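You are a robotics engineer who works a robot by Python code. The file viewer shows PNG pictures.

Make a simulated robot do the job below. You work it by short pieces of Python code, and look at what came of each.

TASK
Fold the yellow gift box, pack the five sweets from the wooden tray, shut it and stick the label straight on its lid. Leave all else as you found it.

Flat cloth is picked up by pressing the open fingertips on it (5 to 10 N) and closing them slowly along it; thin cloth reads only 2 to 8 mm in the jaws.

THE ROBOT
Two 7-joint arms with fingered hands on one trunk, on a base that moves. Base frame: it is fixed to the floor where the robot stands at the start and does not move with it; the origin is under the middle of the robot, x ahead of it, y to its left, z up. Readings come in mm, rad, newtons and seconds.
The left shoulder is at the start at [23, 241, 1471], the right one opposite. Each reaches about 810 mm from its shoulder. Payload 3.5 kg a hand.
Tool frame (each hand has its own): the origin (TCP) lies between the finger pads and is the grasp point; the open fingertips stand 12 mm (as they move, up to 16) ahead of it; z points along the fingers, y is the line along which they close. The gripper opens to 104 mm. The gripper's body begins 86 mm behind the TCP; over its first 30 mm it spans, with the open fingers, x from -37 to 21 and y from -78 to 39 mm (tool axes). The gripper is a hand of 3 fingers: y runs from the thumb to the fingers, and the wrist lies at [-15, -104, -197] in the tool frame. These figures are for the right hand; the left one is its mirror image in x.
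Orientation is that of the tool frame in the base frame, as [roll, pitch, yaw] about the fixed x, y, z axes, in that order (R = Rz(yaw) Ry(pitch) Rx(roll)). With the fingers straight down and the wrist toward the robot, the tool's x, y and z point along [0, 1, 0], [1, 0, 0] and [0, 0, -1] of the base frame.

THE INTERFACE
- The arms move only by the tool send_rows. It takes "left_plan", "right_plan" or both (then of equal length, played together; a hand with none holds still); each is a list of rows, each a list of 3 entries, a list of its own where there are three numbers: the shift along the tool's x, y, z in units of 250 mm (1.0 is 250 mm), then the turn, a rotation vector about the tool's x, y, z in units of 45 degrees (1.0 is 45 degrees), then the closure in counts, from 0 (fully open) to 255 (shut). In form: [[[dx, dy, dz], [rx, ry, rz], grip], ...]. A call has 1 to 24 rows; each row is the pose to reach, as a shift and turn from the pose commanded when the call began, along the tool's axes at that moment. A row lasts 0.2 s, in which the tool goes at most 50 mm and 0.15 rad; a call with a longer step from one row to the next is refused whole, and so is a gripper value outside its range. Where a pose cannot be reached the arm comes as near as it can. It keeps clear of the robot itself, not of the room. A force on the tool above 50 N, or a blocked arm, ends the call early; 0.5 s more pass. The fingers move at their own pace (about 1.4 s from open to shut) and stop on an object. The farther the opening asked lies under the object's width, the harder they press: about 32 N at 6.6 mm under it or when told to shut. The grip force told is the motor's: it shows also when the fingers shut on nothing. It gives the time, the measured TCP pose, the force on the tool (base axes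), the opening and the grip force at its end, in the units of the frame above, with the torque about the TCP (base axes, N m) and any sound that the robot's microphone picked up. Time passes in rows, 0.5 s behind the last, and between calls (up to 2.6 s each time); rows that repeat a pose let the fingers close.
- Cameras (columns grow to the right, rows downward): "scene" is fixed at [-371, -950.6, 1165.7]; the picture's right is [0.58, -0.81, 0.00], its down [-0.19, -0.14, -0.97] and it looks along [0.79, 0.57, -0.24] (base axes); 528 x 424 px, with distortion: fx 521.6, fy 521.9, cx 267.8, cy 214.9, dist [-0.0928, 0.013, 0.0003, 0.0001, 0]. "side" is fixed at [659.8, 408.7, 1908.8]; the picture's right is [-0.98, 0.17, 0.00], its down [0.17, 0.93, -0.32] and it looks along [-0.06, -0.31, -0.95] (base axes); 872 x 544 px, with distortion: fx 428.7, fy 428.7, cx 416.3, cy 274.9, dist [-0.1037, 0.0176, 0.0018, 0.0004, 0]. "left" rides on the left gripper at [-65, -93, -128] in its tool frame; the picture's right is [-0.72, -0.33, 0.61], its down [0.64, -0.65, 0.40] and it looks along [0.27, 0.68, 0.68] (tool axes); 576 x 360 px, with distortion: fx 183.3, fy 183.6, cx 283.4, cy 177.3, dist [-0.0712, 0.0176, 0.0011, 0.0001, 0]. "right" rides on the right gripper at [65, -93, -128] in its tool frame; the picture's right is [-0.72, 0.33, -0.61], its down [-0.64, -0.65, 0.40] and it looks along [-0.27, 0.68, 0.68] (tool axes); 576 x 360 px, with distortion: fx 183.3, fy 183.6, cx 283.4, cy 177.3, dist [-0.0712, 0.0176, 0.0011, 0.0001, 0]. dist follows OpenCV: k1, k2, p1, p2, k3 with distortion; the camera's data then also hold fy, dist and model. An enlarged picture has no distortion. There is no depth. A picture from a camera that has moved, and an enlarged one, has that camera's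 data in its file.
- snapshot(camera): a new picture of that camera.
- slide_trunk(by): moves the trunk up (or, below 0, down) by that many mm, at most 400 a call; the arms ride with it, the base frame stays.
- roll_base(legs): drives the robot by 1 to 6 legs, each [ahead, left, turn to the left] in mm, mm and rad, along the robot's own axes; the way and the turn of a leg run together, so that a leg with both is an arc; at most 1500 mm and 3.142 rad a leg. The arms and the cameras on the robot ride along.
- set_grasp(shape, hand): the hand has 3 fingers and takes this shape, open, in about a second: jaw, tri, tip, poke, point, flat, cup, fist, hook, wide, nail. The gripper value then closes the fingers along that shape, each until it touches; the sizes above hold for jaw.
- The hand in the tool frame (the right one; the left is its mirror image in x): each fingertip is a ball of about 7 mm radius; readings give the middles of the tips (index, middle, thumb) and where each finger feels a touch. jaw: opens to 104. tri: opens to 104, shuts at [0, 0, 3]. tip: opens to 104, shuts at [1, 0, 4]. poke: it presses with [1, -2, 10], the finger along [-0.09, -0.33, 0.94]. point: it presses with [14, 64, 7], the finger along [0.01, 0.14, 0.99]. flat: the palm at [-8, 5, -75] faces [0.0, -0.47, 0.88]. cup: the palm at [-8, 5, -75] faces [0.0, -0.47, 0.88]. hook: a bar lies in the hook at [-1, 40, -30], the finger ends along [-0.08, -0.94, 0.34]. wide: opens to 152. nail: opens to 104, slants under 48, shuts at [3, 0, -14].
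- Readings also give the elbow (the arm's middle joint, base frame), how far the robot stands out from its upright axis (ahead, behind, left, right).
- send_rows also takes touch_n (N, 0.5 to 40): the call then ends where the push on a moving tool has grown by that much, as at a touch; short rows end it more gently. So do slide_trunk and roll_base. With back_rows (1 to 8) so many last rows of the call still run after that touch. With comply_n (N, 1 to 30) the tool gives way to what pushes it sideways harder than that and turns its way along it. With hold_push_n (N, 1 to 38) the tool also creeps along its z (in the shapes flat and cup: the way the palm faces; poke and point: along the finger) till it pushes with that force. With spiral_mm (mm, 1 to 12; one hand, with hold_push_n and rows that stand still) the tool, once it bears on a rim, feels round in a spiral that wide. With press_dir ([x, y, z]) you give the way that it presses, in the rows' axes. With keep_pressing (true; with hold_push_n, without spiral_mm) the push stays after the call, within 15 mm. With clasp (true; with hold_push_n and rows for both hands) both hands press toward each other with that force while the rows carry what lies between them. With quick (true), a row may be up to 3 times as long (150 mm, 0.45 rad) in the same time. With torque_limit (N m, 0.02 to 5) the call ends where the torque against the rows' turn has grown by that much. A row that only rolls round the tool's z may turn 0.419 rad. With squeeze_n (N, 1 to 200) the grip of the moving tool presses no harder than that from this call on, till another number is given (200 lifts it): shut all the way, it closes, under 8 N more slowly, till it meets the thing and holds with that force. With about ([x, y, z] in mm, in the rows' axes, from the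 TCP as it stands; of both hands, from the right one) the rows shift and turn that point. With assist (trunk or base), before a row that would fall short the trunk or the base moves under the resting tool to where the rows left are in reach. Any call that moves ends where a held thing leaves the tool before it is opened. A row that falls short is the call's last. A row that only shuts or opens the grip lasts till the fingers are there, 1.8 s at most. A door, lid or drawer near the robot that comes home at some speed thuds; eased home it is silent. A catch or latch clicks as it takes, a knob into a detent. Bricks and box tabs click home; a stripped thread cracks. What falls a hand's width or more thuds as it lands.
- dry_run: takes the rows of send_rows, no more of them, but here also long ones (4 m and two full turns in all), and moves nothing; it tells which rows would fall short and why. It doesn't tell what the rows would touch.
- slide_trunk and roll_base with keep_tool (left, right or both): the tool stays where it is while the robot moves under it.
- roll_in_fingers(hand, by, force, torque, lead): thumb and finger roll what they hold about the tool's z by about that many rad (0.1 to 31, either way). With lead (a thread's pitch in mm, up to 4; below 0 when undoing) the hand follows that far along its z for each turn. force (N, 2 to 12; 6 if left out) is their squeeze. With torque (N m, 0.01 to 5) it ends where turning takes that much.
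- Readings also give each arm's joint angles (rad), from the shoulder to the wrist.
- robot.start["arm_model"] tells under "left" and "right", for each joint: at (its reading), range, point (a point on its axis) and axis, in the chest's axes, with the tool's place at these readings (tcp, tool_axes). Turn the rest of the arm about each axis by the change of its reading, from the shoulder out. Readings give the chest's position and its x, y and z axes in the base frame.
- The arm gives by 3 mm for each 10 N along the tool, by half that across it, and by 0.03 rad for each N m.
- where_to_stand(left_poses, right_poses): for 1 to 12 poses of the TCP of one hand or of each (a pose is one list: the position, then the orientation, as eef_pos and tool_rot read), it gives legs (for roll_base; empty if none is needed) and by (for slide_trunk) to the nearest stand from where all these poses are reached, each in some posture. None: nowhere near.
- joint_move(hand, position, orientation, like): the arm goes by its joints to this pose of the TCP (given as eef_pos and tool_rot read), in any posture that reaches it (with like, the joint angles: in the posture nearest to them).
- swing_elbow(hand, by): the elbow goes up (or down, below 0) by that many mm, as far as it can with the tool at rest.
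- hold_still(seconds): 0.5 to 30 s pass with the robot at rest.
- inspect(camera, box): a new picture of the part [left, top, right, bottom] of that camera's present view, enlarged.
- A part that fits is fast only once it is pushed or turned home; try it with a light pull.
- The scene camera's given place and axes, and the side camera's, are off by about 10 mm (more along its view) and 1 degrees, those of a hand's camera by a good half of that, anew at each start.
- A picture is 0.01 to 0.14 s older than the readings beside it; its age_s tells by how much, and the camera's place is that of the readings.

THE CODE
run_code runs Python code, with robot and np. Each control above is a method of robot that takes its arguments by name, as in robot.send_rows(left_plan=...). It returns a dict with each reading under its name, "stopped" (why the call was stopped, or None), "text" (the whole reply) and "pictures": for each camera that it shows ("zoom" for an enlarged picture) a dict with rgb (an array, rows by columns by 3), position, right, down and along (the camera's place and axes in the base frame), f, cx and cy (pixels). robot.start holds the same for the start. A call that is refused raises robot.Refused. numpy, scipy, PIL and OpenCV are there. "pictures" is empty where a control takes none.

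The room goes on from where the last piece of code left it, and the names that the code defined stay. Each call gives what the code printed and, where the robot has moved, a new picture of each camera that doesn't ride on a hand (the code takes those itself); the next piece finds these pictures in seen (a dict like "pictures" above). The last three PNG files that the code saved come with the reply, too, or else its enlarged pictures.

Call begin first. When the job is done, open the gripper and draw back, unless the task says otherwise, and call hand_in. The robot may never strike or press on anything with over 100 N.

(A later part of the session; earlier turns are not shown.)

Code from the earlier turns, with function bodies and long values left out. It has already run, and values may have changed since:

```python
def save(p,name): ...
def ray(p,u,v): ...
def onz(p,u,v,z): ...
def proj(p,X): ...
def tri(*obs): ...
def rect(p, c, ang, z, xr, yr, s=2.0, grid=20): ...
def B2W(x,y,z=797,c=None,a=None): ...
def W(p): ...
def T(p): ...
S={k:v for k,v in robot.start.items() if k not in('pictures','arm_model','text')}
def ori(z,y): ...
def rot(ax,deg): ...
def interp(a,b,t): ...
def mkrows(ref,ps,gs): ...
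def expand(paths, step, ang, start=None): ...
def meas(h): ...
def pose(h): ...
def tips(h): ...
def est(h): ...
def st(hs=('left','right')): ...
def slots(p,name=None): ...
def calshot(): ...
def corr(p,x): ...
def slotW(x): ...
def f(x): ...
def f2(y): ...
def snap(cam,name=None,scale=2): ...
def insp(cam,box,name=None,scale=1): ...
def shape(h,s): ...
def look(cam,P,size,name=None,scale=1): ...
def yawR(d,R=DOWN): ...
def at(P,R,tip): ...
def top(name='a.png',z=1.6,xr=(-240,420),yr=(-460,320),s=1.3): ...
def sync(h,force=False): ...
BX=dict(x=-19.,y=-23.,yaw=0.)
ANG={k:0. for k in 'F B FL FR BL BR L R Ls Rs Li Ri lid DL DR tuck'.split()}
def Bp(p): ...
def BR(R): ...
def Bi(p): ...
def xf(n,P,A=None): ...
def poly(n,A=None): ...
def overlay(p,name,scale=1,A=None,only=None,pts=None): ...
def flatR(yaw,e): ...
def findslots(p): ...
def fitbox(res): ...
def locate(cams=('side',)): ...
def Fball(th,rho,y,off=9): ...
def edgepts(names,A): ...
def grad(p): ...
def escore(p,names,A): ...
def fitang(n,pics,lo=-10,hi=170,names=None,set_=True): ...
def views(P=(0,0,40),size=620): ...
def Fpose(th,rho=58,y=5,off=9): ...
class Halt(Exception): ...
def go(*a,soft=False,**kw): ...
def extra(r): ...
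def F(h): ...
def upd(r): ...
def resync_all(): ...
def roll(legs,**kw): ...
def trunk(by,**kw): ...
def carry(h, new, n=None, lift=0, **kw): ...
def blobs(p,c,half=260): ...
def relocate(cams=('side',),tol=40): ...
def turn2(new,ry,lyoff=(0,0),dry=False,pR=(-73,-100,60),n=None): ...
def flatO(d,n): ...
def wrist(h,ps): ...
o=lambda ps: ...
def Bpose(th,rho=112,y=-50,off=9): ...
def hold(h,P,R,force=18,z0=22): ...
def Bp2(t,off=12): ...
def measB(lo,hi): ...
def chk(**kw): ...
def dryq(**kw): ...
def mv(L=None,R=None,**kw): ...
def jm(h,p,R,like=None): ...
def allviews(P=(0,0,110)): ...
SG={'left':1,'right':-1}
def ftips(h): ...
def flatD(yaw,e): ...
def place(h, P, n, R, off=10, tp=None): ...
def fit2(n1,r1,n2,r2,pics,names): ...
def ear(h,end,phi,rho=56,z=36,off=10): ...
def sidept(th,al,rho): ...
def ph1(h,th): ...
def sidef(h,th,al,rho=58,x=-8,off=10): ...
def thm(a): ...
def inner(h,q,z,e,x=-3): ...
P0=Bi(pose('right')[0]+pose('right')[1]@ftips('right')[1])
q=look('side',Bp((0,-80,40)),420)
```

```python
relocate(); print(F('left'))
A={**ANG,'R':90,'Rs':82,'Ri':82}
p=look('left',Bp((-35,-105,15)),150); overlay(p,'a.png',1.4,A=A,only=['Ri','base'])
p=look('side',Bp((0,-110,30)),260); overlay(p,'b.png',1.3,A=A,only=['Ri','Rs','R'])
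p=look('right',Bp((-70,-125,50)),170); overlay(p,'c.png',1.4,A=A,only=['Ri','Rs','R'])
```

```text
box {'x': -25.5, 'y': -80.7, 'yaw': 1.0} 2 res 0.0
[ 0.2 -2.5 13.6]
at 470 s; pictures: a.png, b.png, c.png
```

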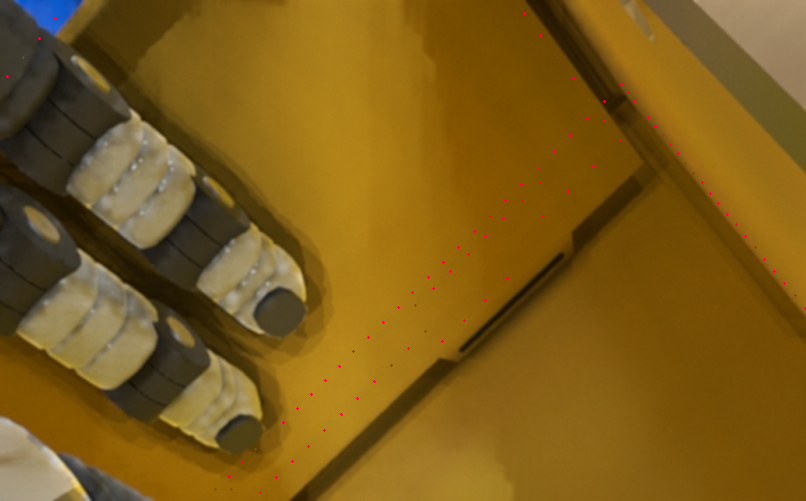

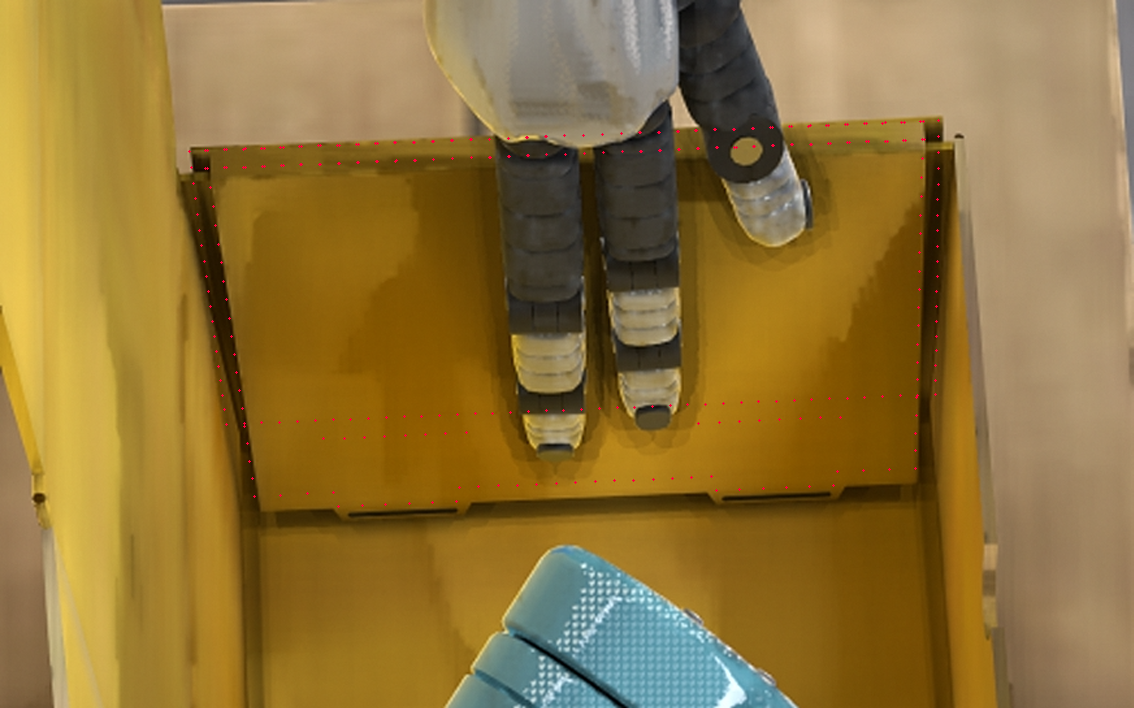

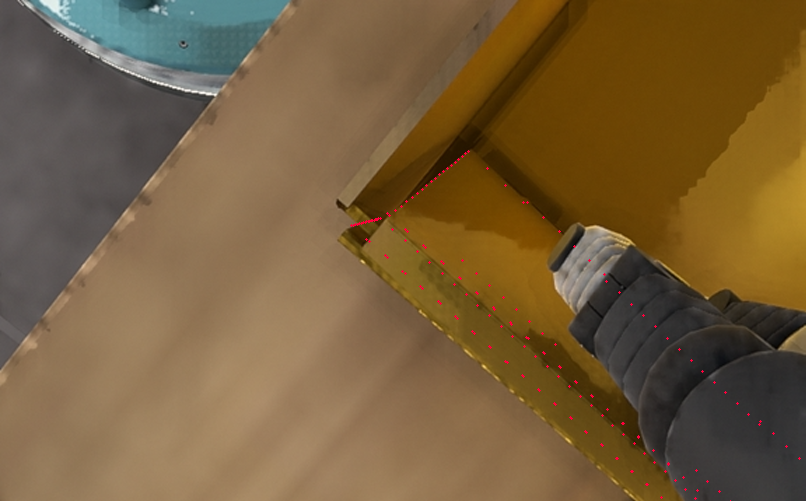

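```python
for i in range(4):
    go(L=(pose('left')[0]+[0,0,-2.5],None),hold=2,quiet=True); print(F('left'))
    if F('left')[2]>28: break
print(Bi(tips('right')[1]))
for q_,z_,e_ in[(94,26,96),(92,19,98),(96,18,98),(100,18,98),(104,18,98),(108,18,98),(112,18,98),(116,18,98),(120,18,98)]:
    r=go(R=inner('right',q_,z_,e_),step=4,ang=0.05,hold=2,quiet=True); print(q_,'F',F('right'),Bi(tips('right')[1]),F('left'))
    if abs(F('right')[1])>17 or 'click' in r['text']: break
relocate()
p=look('side',Bp((0,-110,30)),260); overlay(p,'b.png',1.3,A=A,only=['Ri','Rs','R'])
```

```text
[-1.7 -3.3 17.9]
[-3.3 -1.1 23.8]
[-5.6  4.1 33. ]
[  6.6 -99.2  29. ]
94 F [0.  1.4 1.2] [  5.1 -92.9  24.8] [-5.9  3.3 31.6]
92 F [0.  2.1 2.4] [  7.9 -93.4  19.3] [-5.4  2.5 31.4]
96 F [0.2 1.3 0.6] [  7.9 -93.4  17.1] [-4.9  2.5 31. ]
100 F [0.  4.7 1.3] [  7.4 -93.1  16.9] [-4.9  2.3 31.5]
104 F [ 0.2  7.8 -0.4] [  6.4 -95.6  19. ] [-4.7  1.7 31.4]
108 F [ 0.7 10.6 -1.3] [  7.3 -99.5  18.5] [-4.3 -0.3 30.8]
112 F [ 1.1 12.  -2.5] [   7.3 -101.7   19.8] [-3.4 -1.8 30.1]
116 F [ 1.3 13.  -2.3] [   7.8 -106.4   18.6] [-2.9 -3.  29.9]
120 F [ 0.8 13.8 -2.5] [   7.7 -107.7   18.5] [-2.2 -3.7 29.9]
box {'x': -24.3, 'y': -84.1, 'yaw': 1.1} 2 res 0.2
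at 493 s; pictures: scene, side, b.png
```

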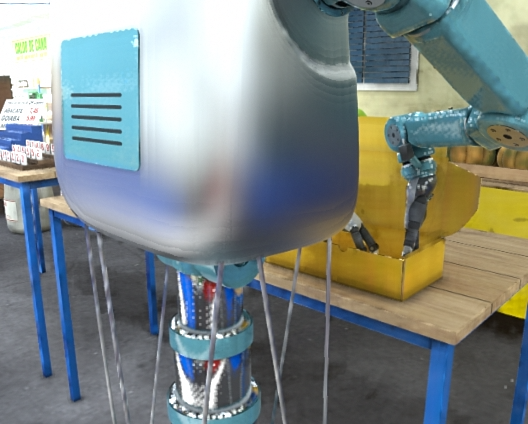

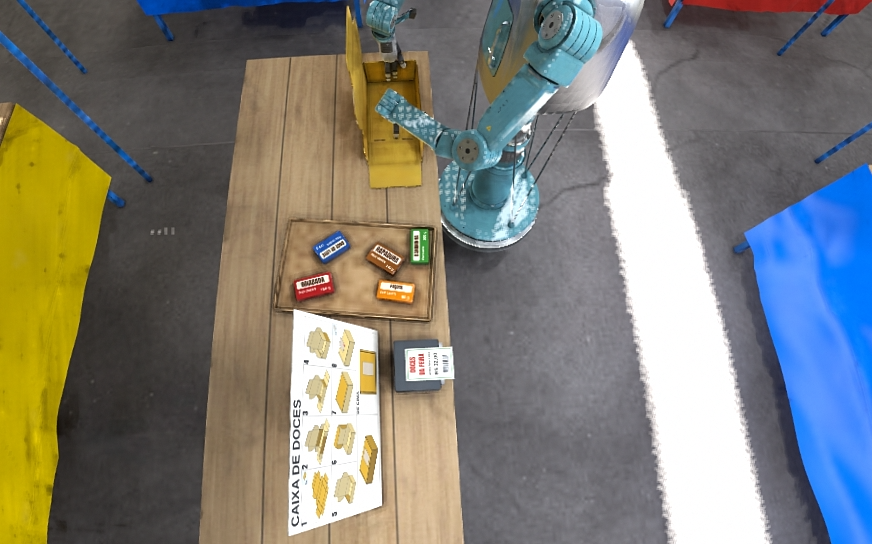

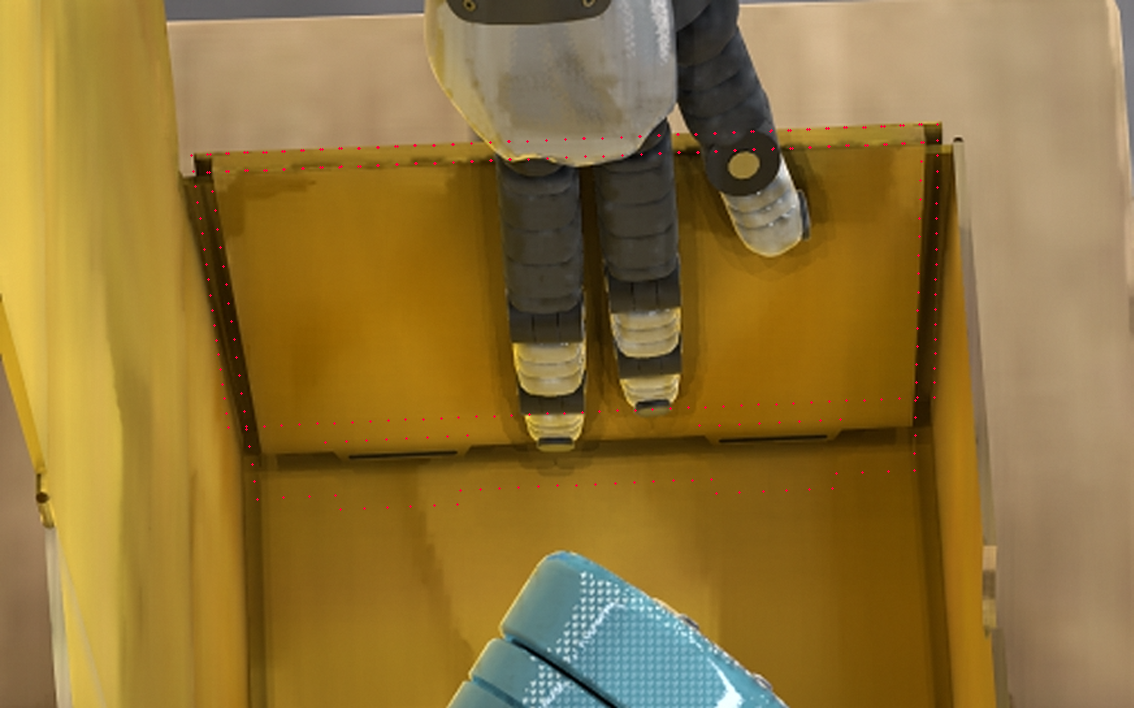

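```python
for i in range(6):
    r=go(R=(pose('right')[0]+rot('z',BX['yaw'])@[0,-3.5,0],None),hold=2,quiet=True); print('F',F('right'),Bi(tips('right')[1]),F('left'),r.get('sound'))
    if abs(F('right')[1])>20 or 'click' in r['text']: break
print(r['text'][-400:])
relocate()
p=look('side',Bp((0,-110,30)),260); overlay(p,'b.png',1.3,A={**ANG,'R':90,'Rs':90,'Ri':90},only=['Ri','Rs','R'])
```

```text
F [ 0.8 12.8 -1.8] [   5.5 -109.8   19.2] [-1.5 -5.1 29. ] None
F [ 0.8 16.1 -1.6] [   5.6 -112.6   18.9] [-2.4 -5.7 29.1] None
F [ 1.1 17.7 -3.4] [   7.2 -115.2   19.5] [-0.5 -7.7 29.5] None
F [ 1.  17.3 -1.2] [   7.5 -118.2   18.8] [-0.7 -8.3 29.8] None
F [ 1.2 20.1 -1.7] [   7.3 -120.4   18.5] [-0.8 -9.4 30.1] None
36, 1.532, 0.86, -1.751, -0.429]
right_elbow: [397.4, -820.3, 1146.6]
right joints allow a turn about the tool's z of: [2.443, -1.222]
trunk travel left (down, up): [-406.0, 348.0]
robot x, y, heading: [170.4, -451.4, -0.133]
stands out: [463.0, 240.0, 410.0, 401.0]
chest position: [189.7, -452.0, 1312.1]
chest axes: [[0.9896, -0.132, -0.0571], [0.1322, 0.9912, -0.0009], [0.0567, -0.0067, 0.9984]]
box {'x': -24.3, 'y': -92.8, 'yaw': 1.5} 2 res 0.2
at 504 s; pictures: scene, side, b.png
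```

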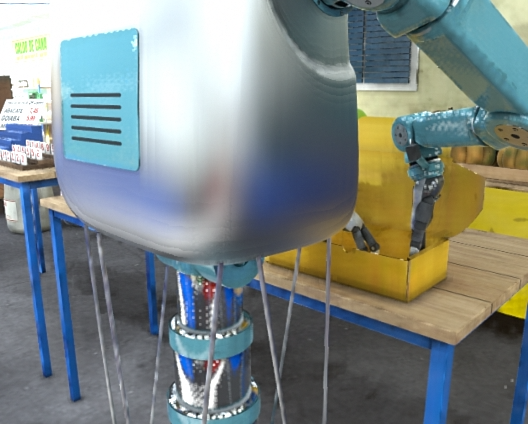

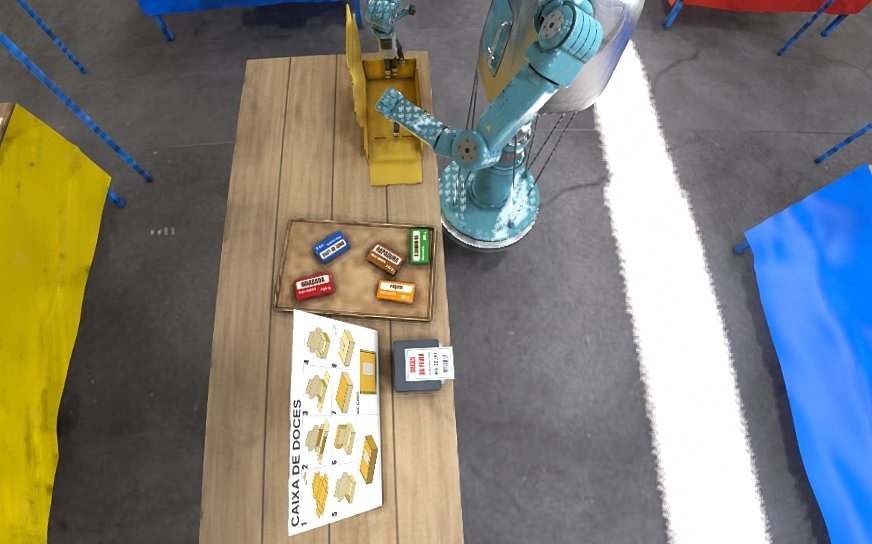

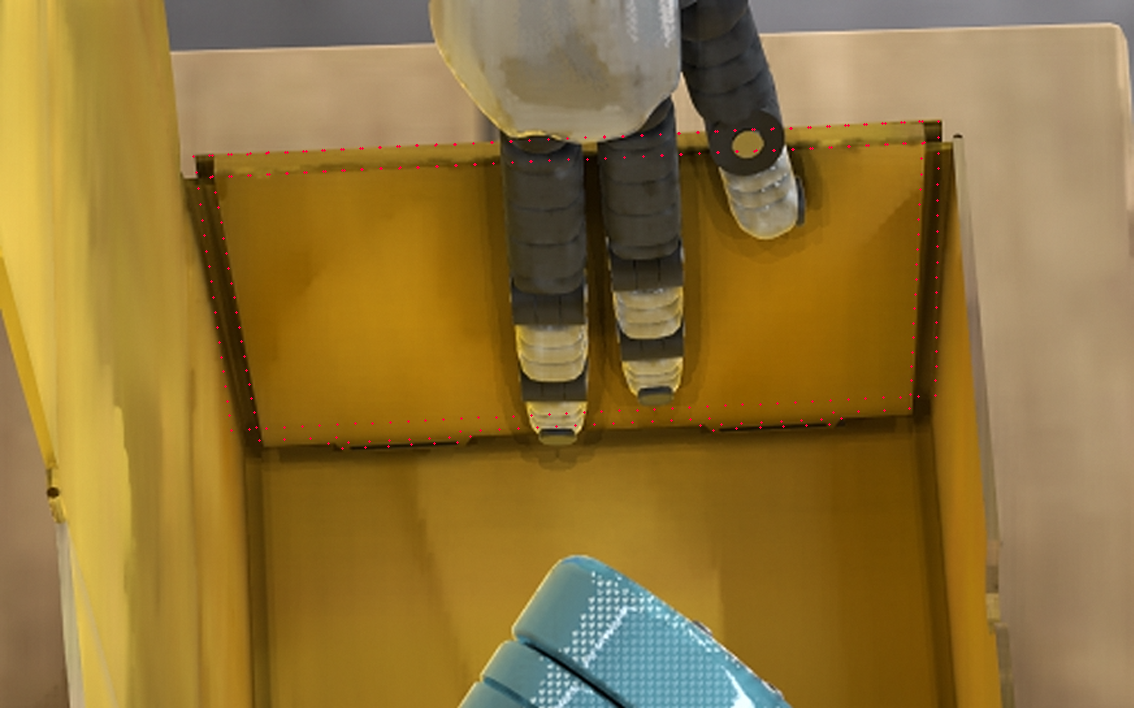

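```python
A={**ANG,'R':90,'Rs':90,'Ri':90}
look('left',Bp((-43,-117,5)),70,'a.png',1.3)
for i in range(3):
    r=go(R=(pose('right')[0]+rot('z',BX['yaw'])@[0,9,0],None),step=3,hold=2,quiet=True); print('F',F('right'),Bi(tips('right')[1]),F('left'),r.get('sound'))
look('left',Bp((-43,-117,5)),70,'b.png',1.3)
relocate()
p=look('side',Bp((0,-110,30)),260); overlay(p,'c.png',1.3,A=A,only=['Ri','Rs','R'])
```

```text
F [-0.6  9.2  1.6] [   4.9 -112.2   18.3] [-1.  -7.7 29.6] None
F [ 0.   0.4 -0.2] [   4.8 -107.5   16.1] [-0.8 -6.5 30.2] None
F [-0.3  0.1 -0.1] [  4.3 -98.8  15. ] [-0.5 -8.1 29.9] None
box {'x': -24.1, 'y': -92.6, 'yaw': 1.5} 2 res 0.1
at 517 s; pictures: scene, side, a.png, b.png, c.png
```

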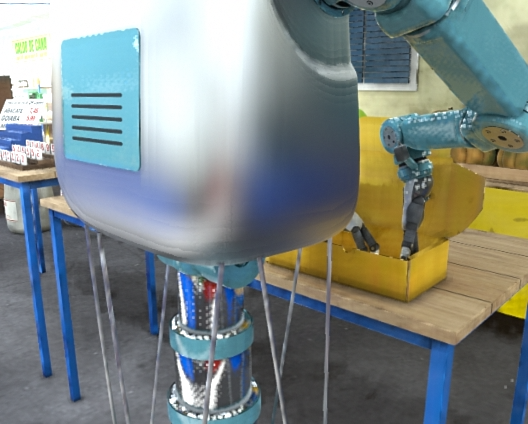

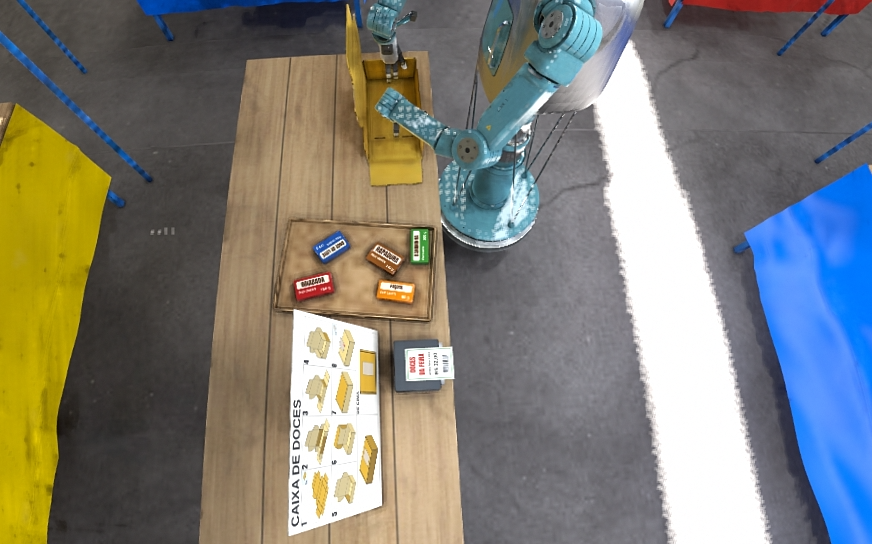

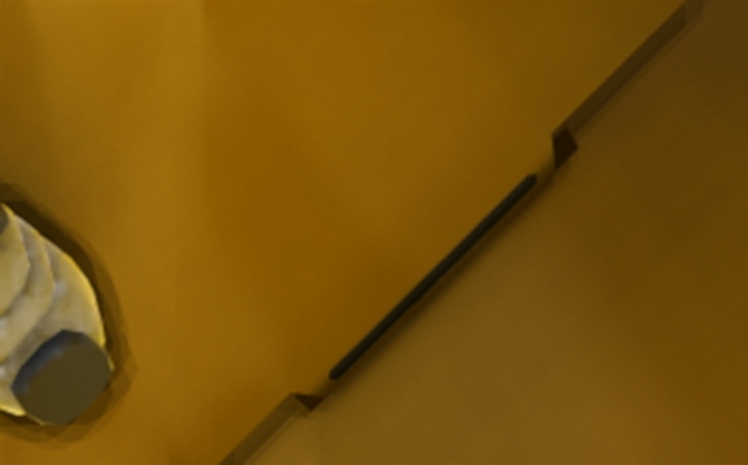

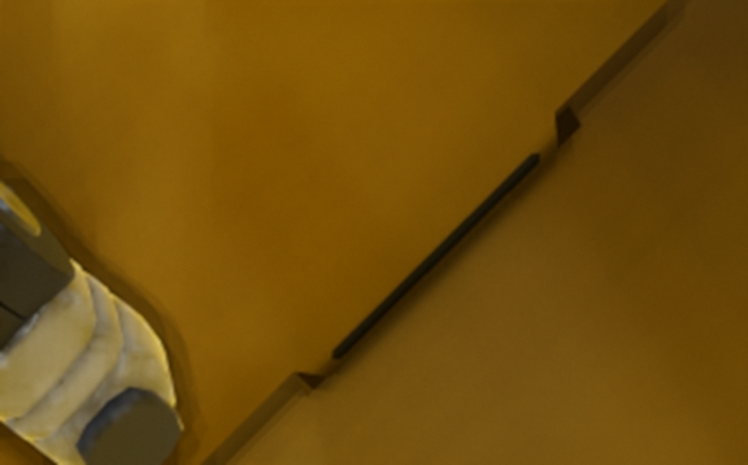

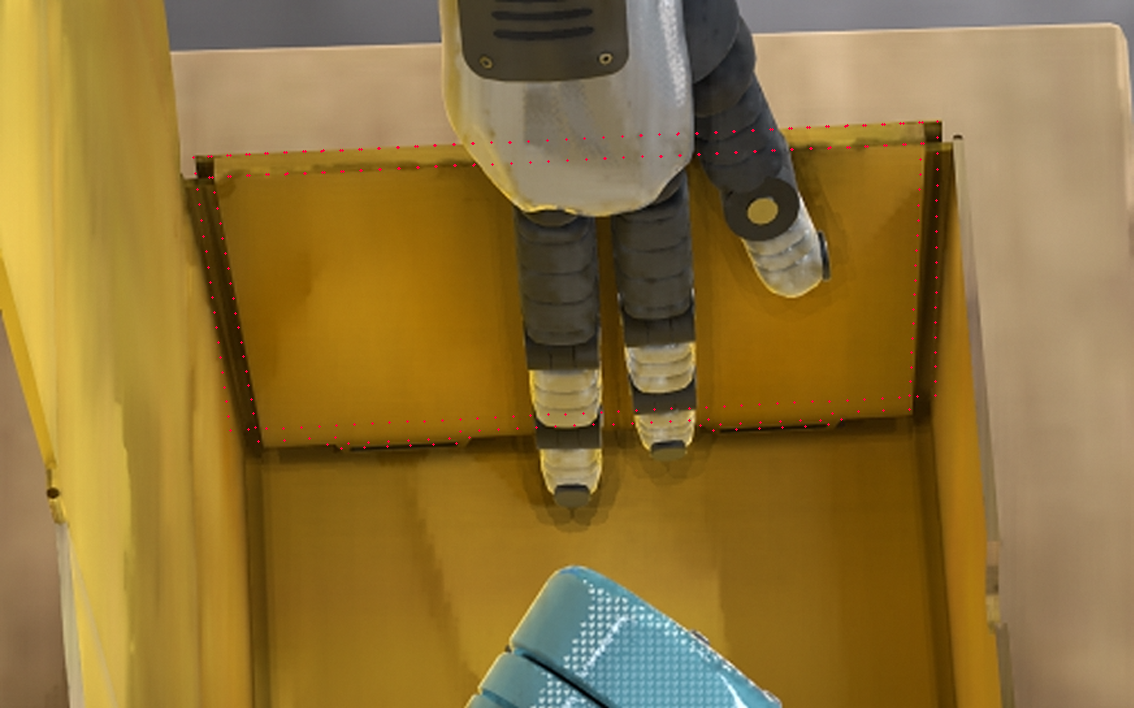

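```python
go(L=(pose('left')[0]+[0,0,5],None),hold=2)
mv(R=[(pose('right')[0]+[0,5,90],None)])
ANG.update(R=90,Rs=90,Ri=90)
look('scene',Bp((-82,-120,72)),110,'a.png',1.8)
look('left',Bp((-43,-117,5)),70,'b.png',1.3)
look('right',Bp((-80,-122,78)),60,'c.png',1.3)
```

```text
L p [-29.7 -30.2  14.1] z [ 0.02 -0.02 -1.  ] y [ 0.1  -0.99  0.02] F [ 1.5 -4.9 18.8] gap 89.5 gf 0.0 elbz 269.0 {'touch': [None, [8.3, 64.0, 11.8], [-4.7, -58.7, 8.5]]}
at 525 s; pictures: scene, side, a.png, b.png, c.png
```

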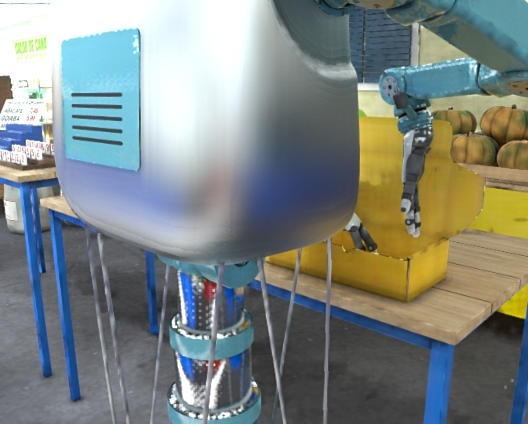

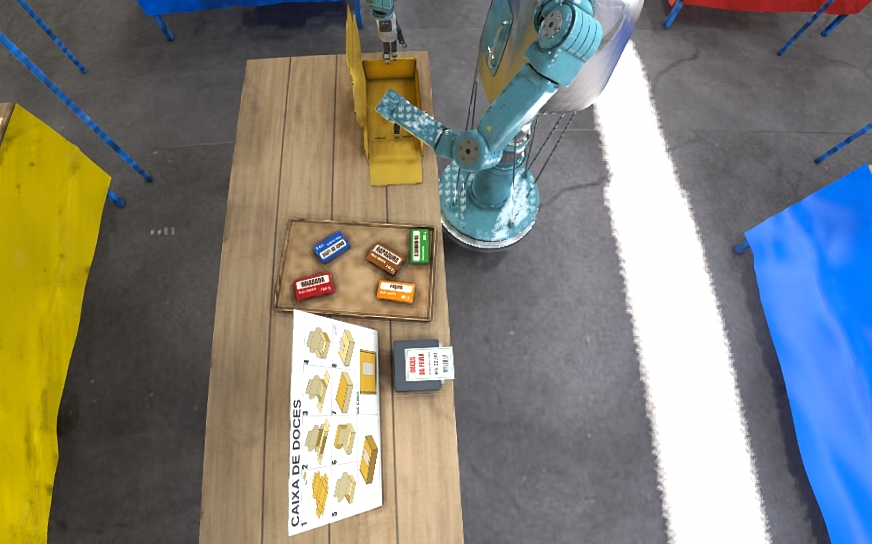

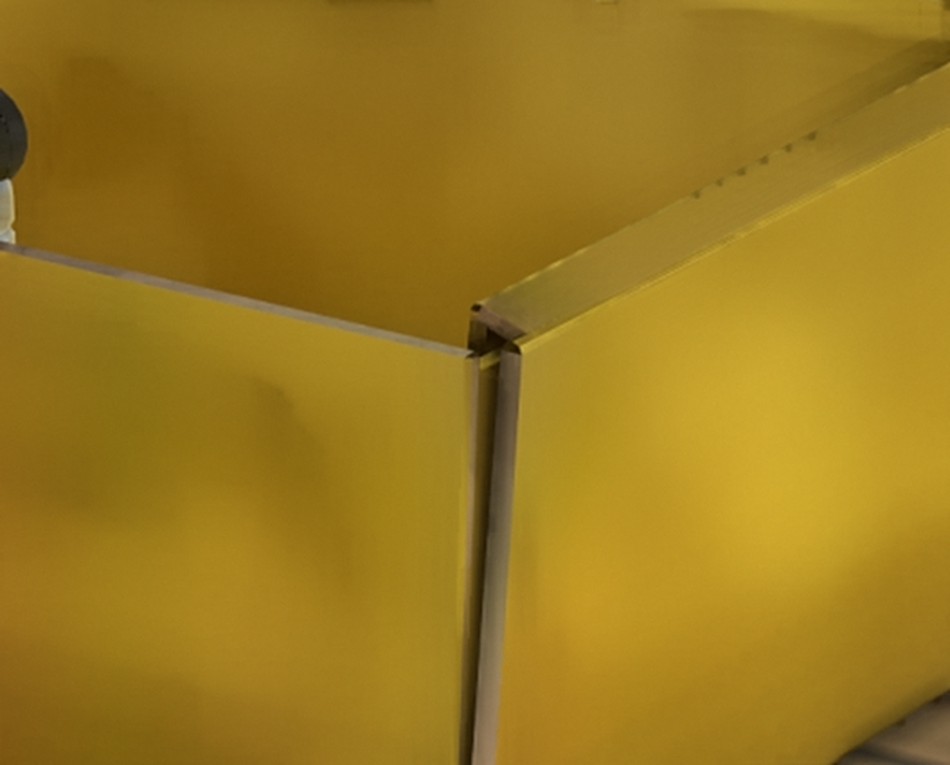

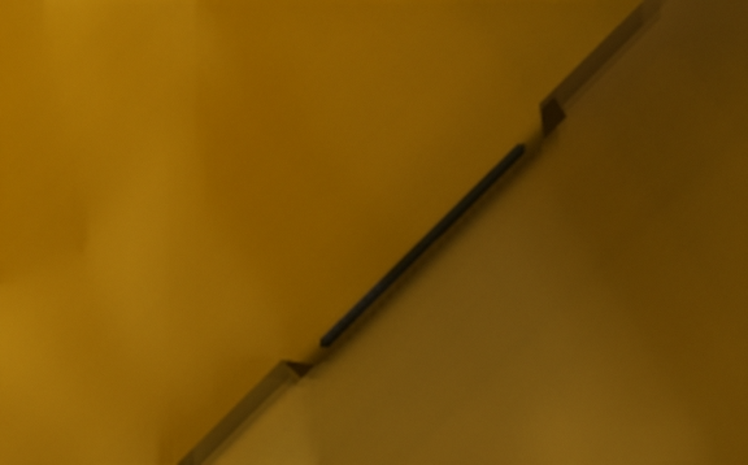

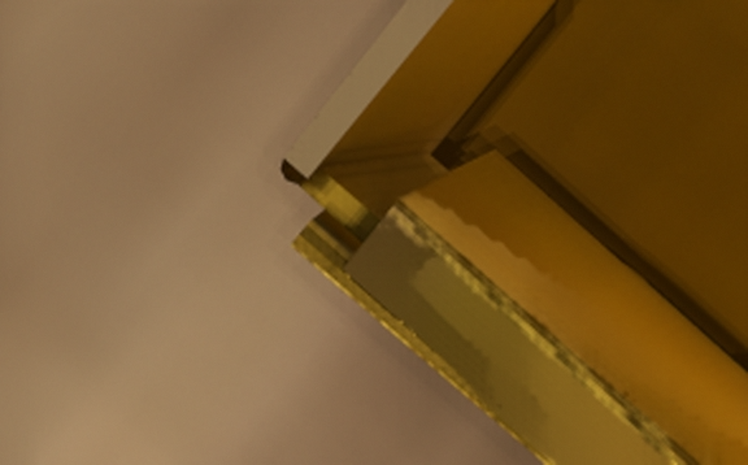

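```python
def ontop(h,z,x=0,q=116,e=22):
    s=SG[h]; R=rot('z',-s*85)@rot('y',e)@flatD(0,0)
    return (Bp(at((x,s*q,z),R,ftips(h).mean(0))),BR(R))
mv(R=[ontop('right',115,e=60),ontop('right',100)])
for z in (92,89,86,83,80,77,74,71):
    r=go(R=ontop('right',z),step=3,hold=2,quiet=True); print(z,'F',F('right'),[Bi(t).round(1) for t in tips('right')[:2]],S.get('right_touch'),r.get('sound'))
    if abs(F('right')[2])>15 or 'click' in r['text']: break
look('scene',Bp((-60,-120,72)),160,'a.png',1.8)
look('left',Bp((-43,-117,5)),70,'b.png',1.3)
```

```text
92 F [0.2 0.1 0.1] [array([ -11.6, -122.1,   93.9]), array([  11.2, -112.4,   93.4])] None None
89 F [-0.3 -0.2  0.1] [array([ -10.4, -119.4,   89.8]), array([  12.6, -110. ,   89.3])] None None
86 F [0.2 0.3 0.4] [array([ -11.3, -119.1,   89.7]), array([  11.7, -110.3,   87.6])] None None
83 F [0.  0.3 0.9] [array([ -12.4, -117.3,   90.9]), array([  10.6, -109.1,   85.6])] [None, [-11.6, 94.9, -20.2], None] None
80 F [0.  1.6 3.1] [array([ -10.5, -117.6,   88.2]), array([  13.2, -109.2,   84. ])] [[10.6, 93.8, -23.1], [-10.6, 96.0, -23.1], None] None
77 F [-0.1  2.2  7.1] [array([ -11.2, -117.5,   87.6]), array([  12.8, -109.5,   84. ])] [[10.7, 93.7, -21.9], [-10.5, 95.4, -22.5], None] None
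74 F [-0.7  2.9 10.3] [array([ -11.6, -116.9,   87. ]), array([  12.6, -108.3,   84.3])] [[12.1, 93.7, -23.6], [-10.5, 94.6, -23.9], None] None
71 F [-0.8  2.8 13.8] [array([ -11. , -117. ,   85.9]), array([  12.9, -108.3,   81.9])] [[12.1, 93.6, -24.6], [-11.5, 93.8, -23.9], None] None
at 543 s; pictures: scene, side, a.png, b.png
```

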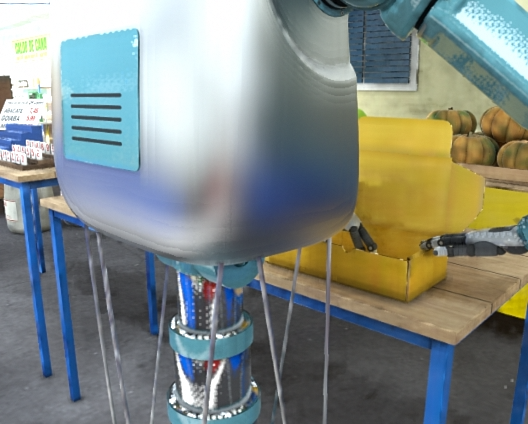

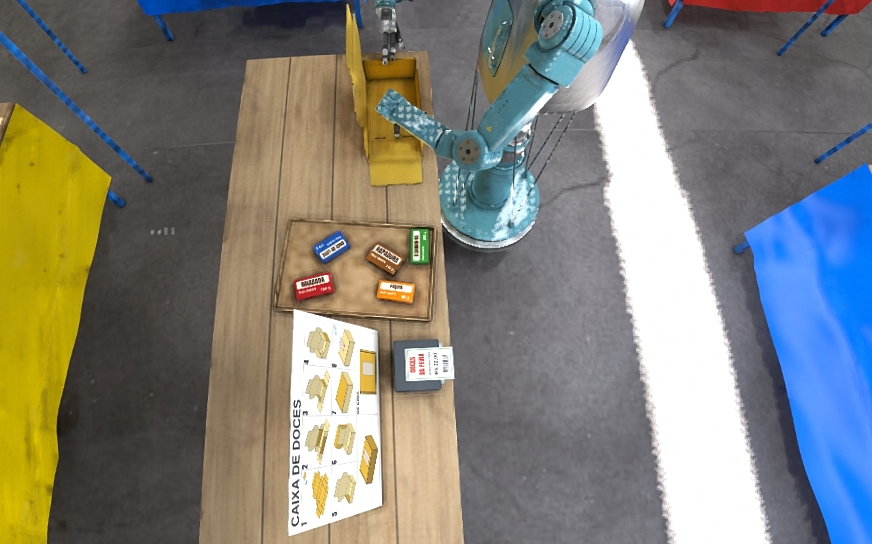

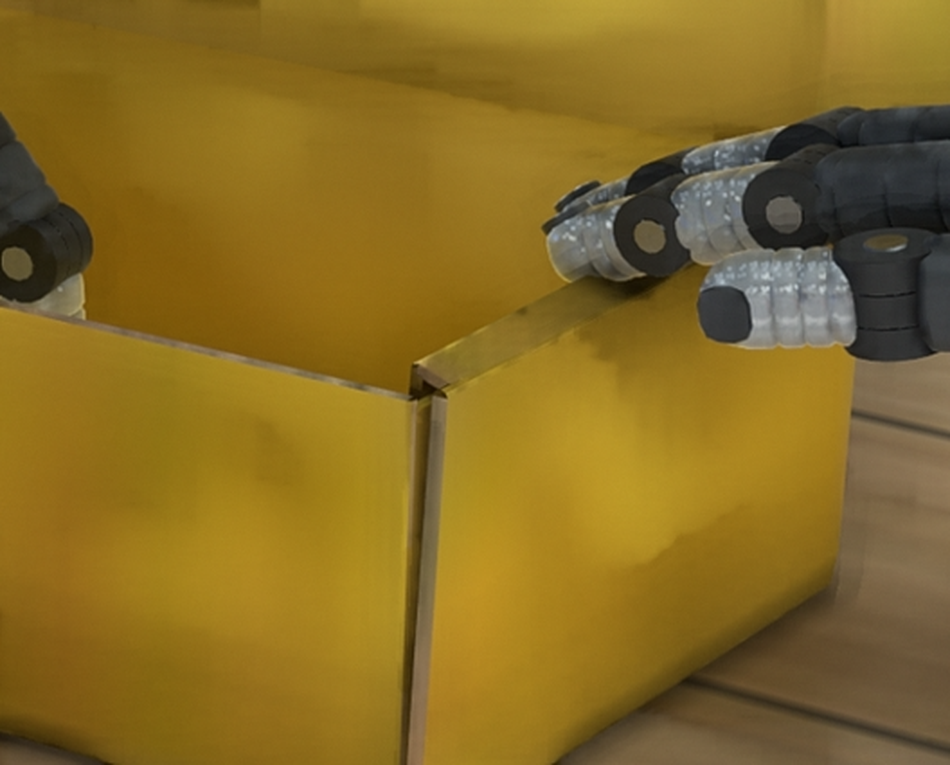

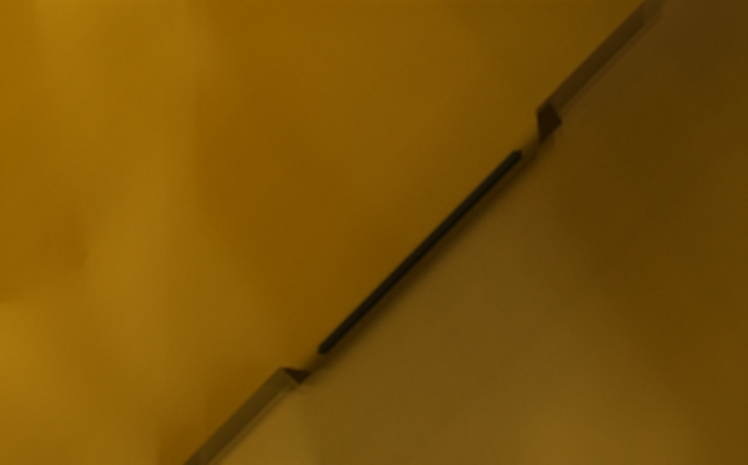

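```python
r=go(R=ontop('right',110),step=10); print(r.get('sound'))
r=go(L=(pose('left')[0]+[0,0,14],None),step=4,hold=3,soft=True); print(r.get('sound'))
look('left',Bp((-43,-117,5)),70,'b.png',1.3)
look('scene',Bp((-60,-120,42)),160,'a.png',1.8)
print(S['right_joint angles'])
```

```text
R p [ -25.7 -296.8   59.8] z [ 0.01  0.29 -0.96] y [0.06 0.96 0.29] F [-0.3 -0.   0.5] gap 96.1 gf 0.1 elbz 345.0 
None
L p [-32.4 -23.2  16.1] z [ 0.    0.01 -1.  ] y [ 0.1  -0.99 -0.01] F [ 0.4 -0.3  1.1] gap 94.8 gf 0.0 elbz 270.0 {'touch': [None, [7.4, 59.8, 11.8], None]}
None
[0.651, 0.892, -1.068, 1.342, 2.135, -0.974, -1.672]
at 552 s; pictures: scene, side, b.png, a.png
```

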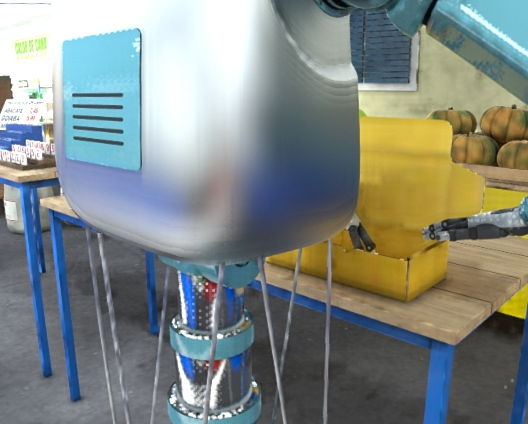

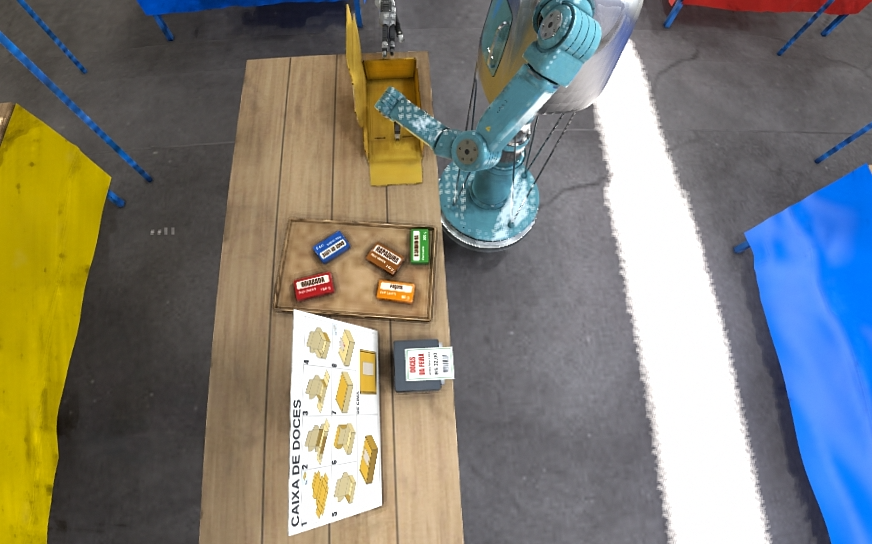

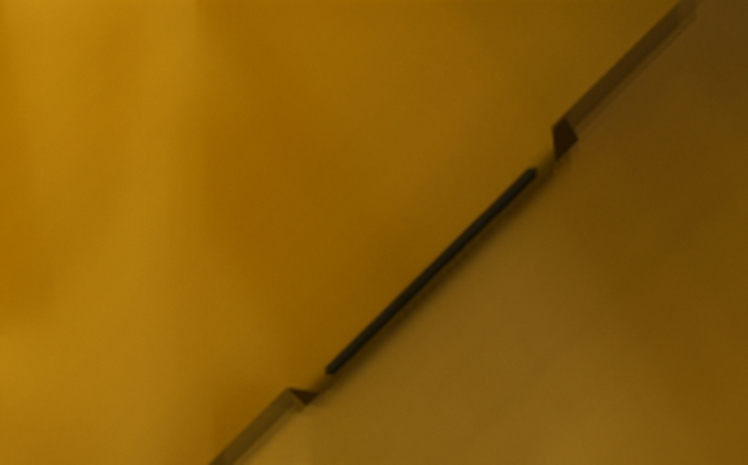

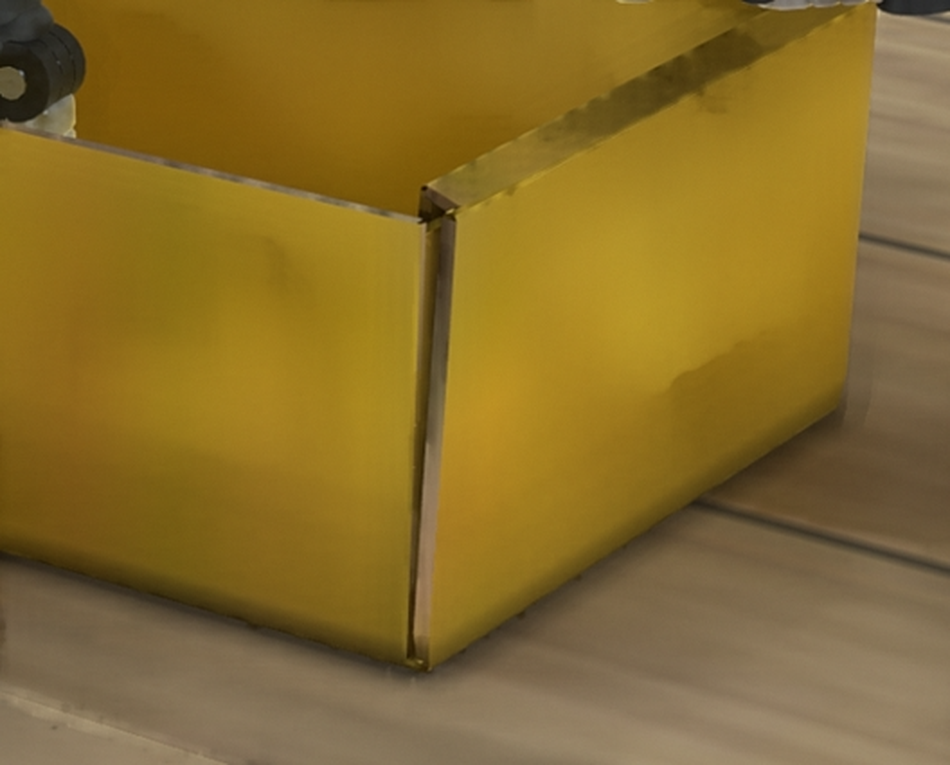

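```python
mv(L=[(pose('left')[0]+[0,0,105],None),((-60,150,130),yawR(-60))])
mv(R=[(Bp((-20,-230,130)),yawR(50))])
shape('right','poke')
mv(R=[(Bp((30,-70,125)),yawR(0)),(Bp((30,-70,20)),yawR(0))])
relocate()
p=look('right',Bp((-43,-117,3)),60,'a.png',1.5)
p2=look('right',Bp((-72,-119,3)),40,'b.png',1.5)
p3=snap('right'); overlay(p3,'c.png',2); print(Bi(T(p['position'])))
```

```text
box {'x': -24.1, 'y': -92.5, 'yaw': np.float64(1.6)} 1 res 0.0
[-67.6   1.3 157.8]
at 568 s; pictures: scene, side, a.png, b.png, c.png
```

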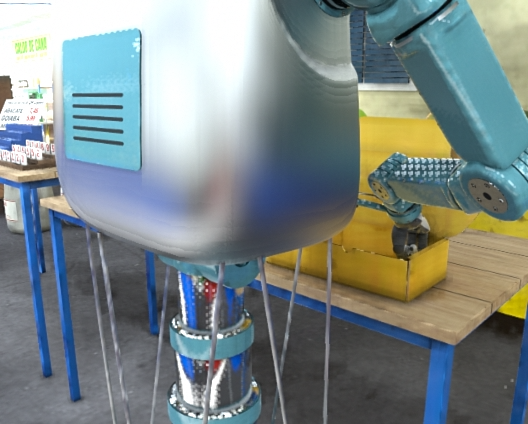

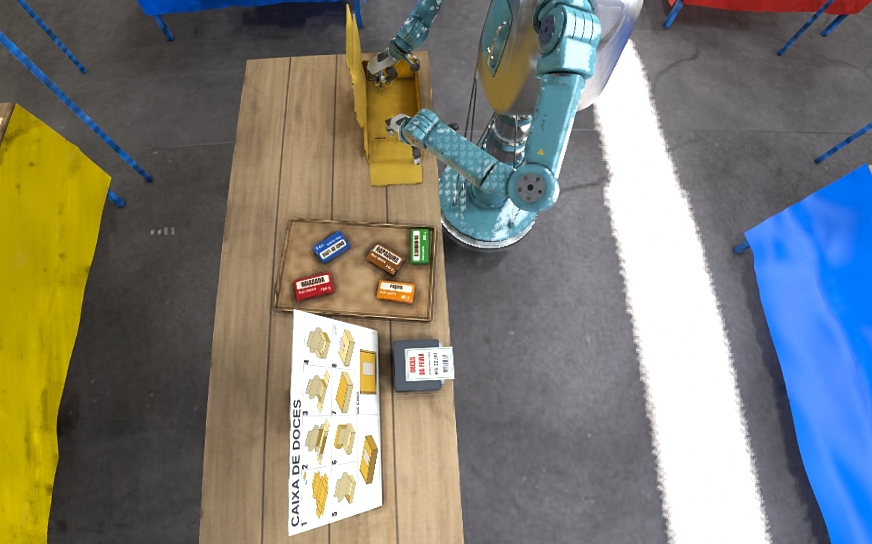

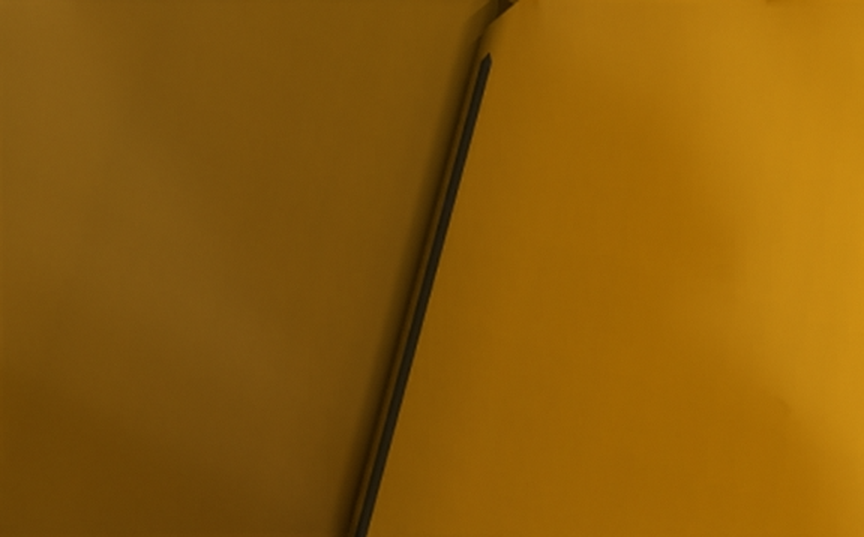

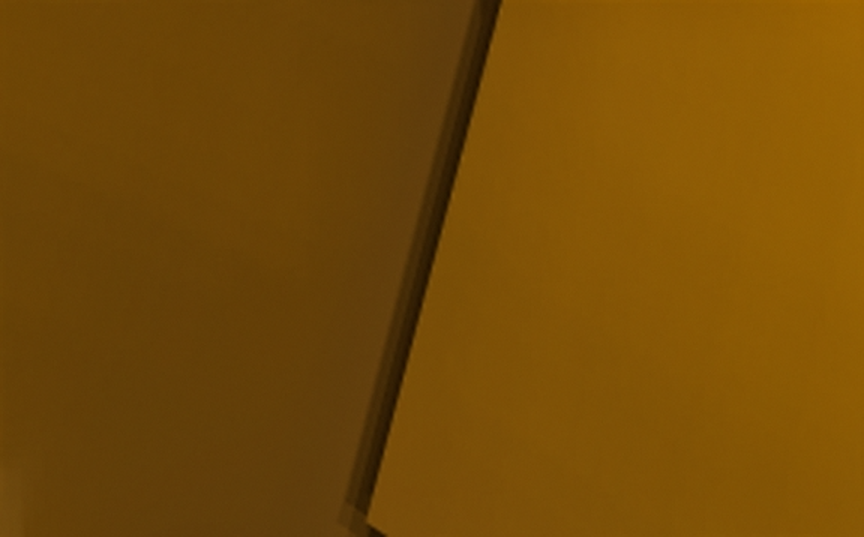

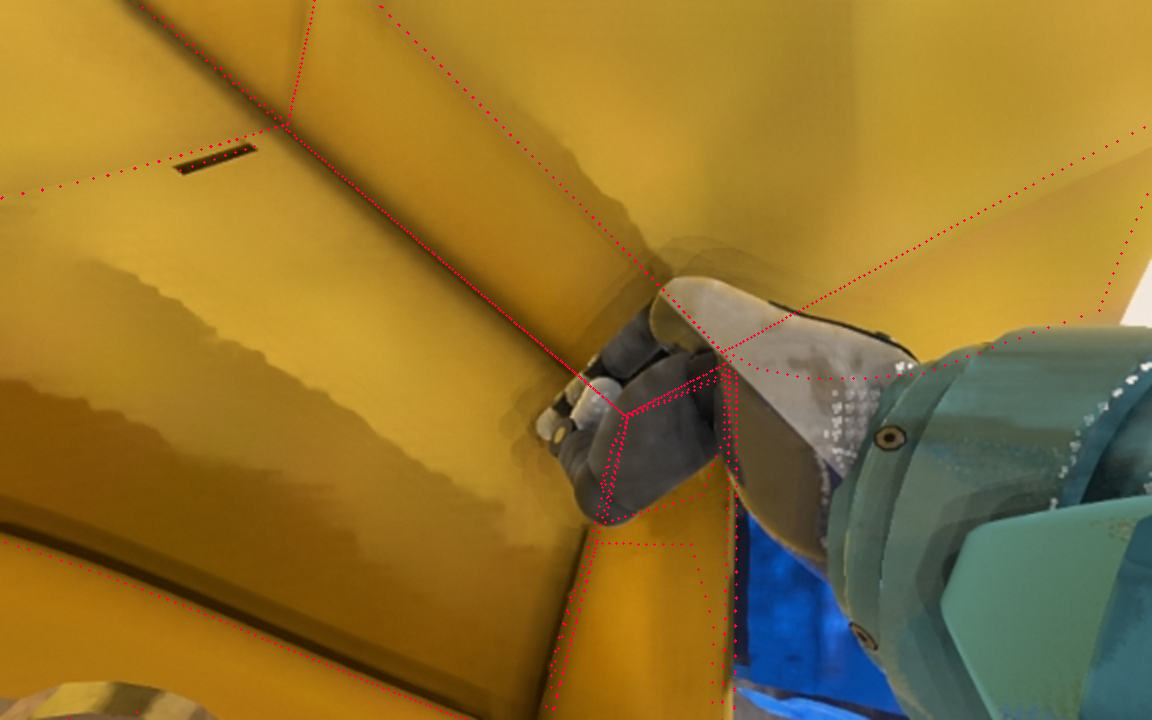

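```python
mv(R=[(Bp((20,-70,125)),yawR(0)),(Bp((0,-122,130)),BR(yawR(60)))])
shape('right','jaw')
mv(R=[(Bp((0,-122,115)),BR(yawR(90)),130)],hold=3)
r=go(R=(Bp((0,-122,24)),BR(yawR(90))),step=8,touch_n=5)
for sq in (12,22,32):
    r=go(R=(None,None,255),squeeze_n=sq,hold=6); print(r.get('sound'),[Bi(t).round(1) for t in tips('right')])
    if 'click' in r['text']: break
look('side',Bp((0,-110,30)),260,'a.png',1.3)
look('scene',Bp((-60,-120,42)),160,'b.png',1.8)
```

```text
R p [ -21.  -214.    24.3] z [ 0.  0. -1.] y [-0.03  1.    0.  ] F [-0.6 -0.2 -0.3] gap 49.7 gf 0.0 elbz 344.0 
R p [ -21.1 -214.    24.2] z [ 0.  0. -1.] y [-0.03  1.    0.  ] F [-0.1  0.   0.1] gap 6.9 gf 11.8 elbz 344.0 {'touch': [[4.7, 3.1, 4.2], [-11.0, 3.2, 3.7], [0.3, -6.2, 3.4]]}
None [array([  -5.3, -113.9,   20. ]), array([  10.9, -114.1,   21.4]), array([  -0.4, -132.6,   22.5])]
R p [ -21.1 -214.    24.2] z [-0.  0. -1.] y [-0.03  1.    0.  ] F [-0.2 -0.  -0.1] gap 5.2 gf 22.0 elbz 344.0 {'touch': [[1.6, 2.4, 2.5], [-10.2, 4.2, 1.9], [-2.2, -6.5, 1.9]]}
None [array([  -2.7, -114.9,   21.8]), array([  10.8, -114.1,   21.4]), array([   2.1, -132.5,   22. ])]
R p [ -21.2 -214.    24.2] z [-0.  0. -1.] y [-0.03  1.    0.  ] F [ 0.   0.1 -0.1] gap 3.3 gf 31.7 elbz 344.0 {'touch': [[7.7, 2.9, 4.9], [-12.0, 3.1, 2.8], [0.9, -6.2, 1.3]]}
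None [array([  -7.8, -113.9,   20.6]), array([  10.7, -114.4,   20.8]), array([  -2.2, -133.2,   22.7])]
at 592 s; pictures: scene, side, a.png, b.png
```

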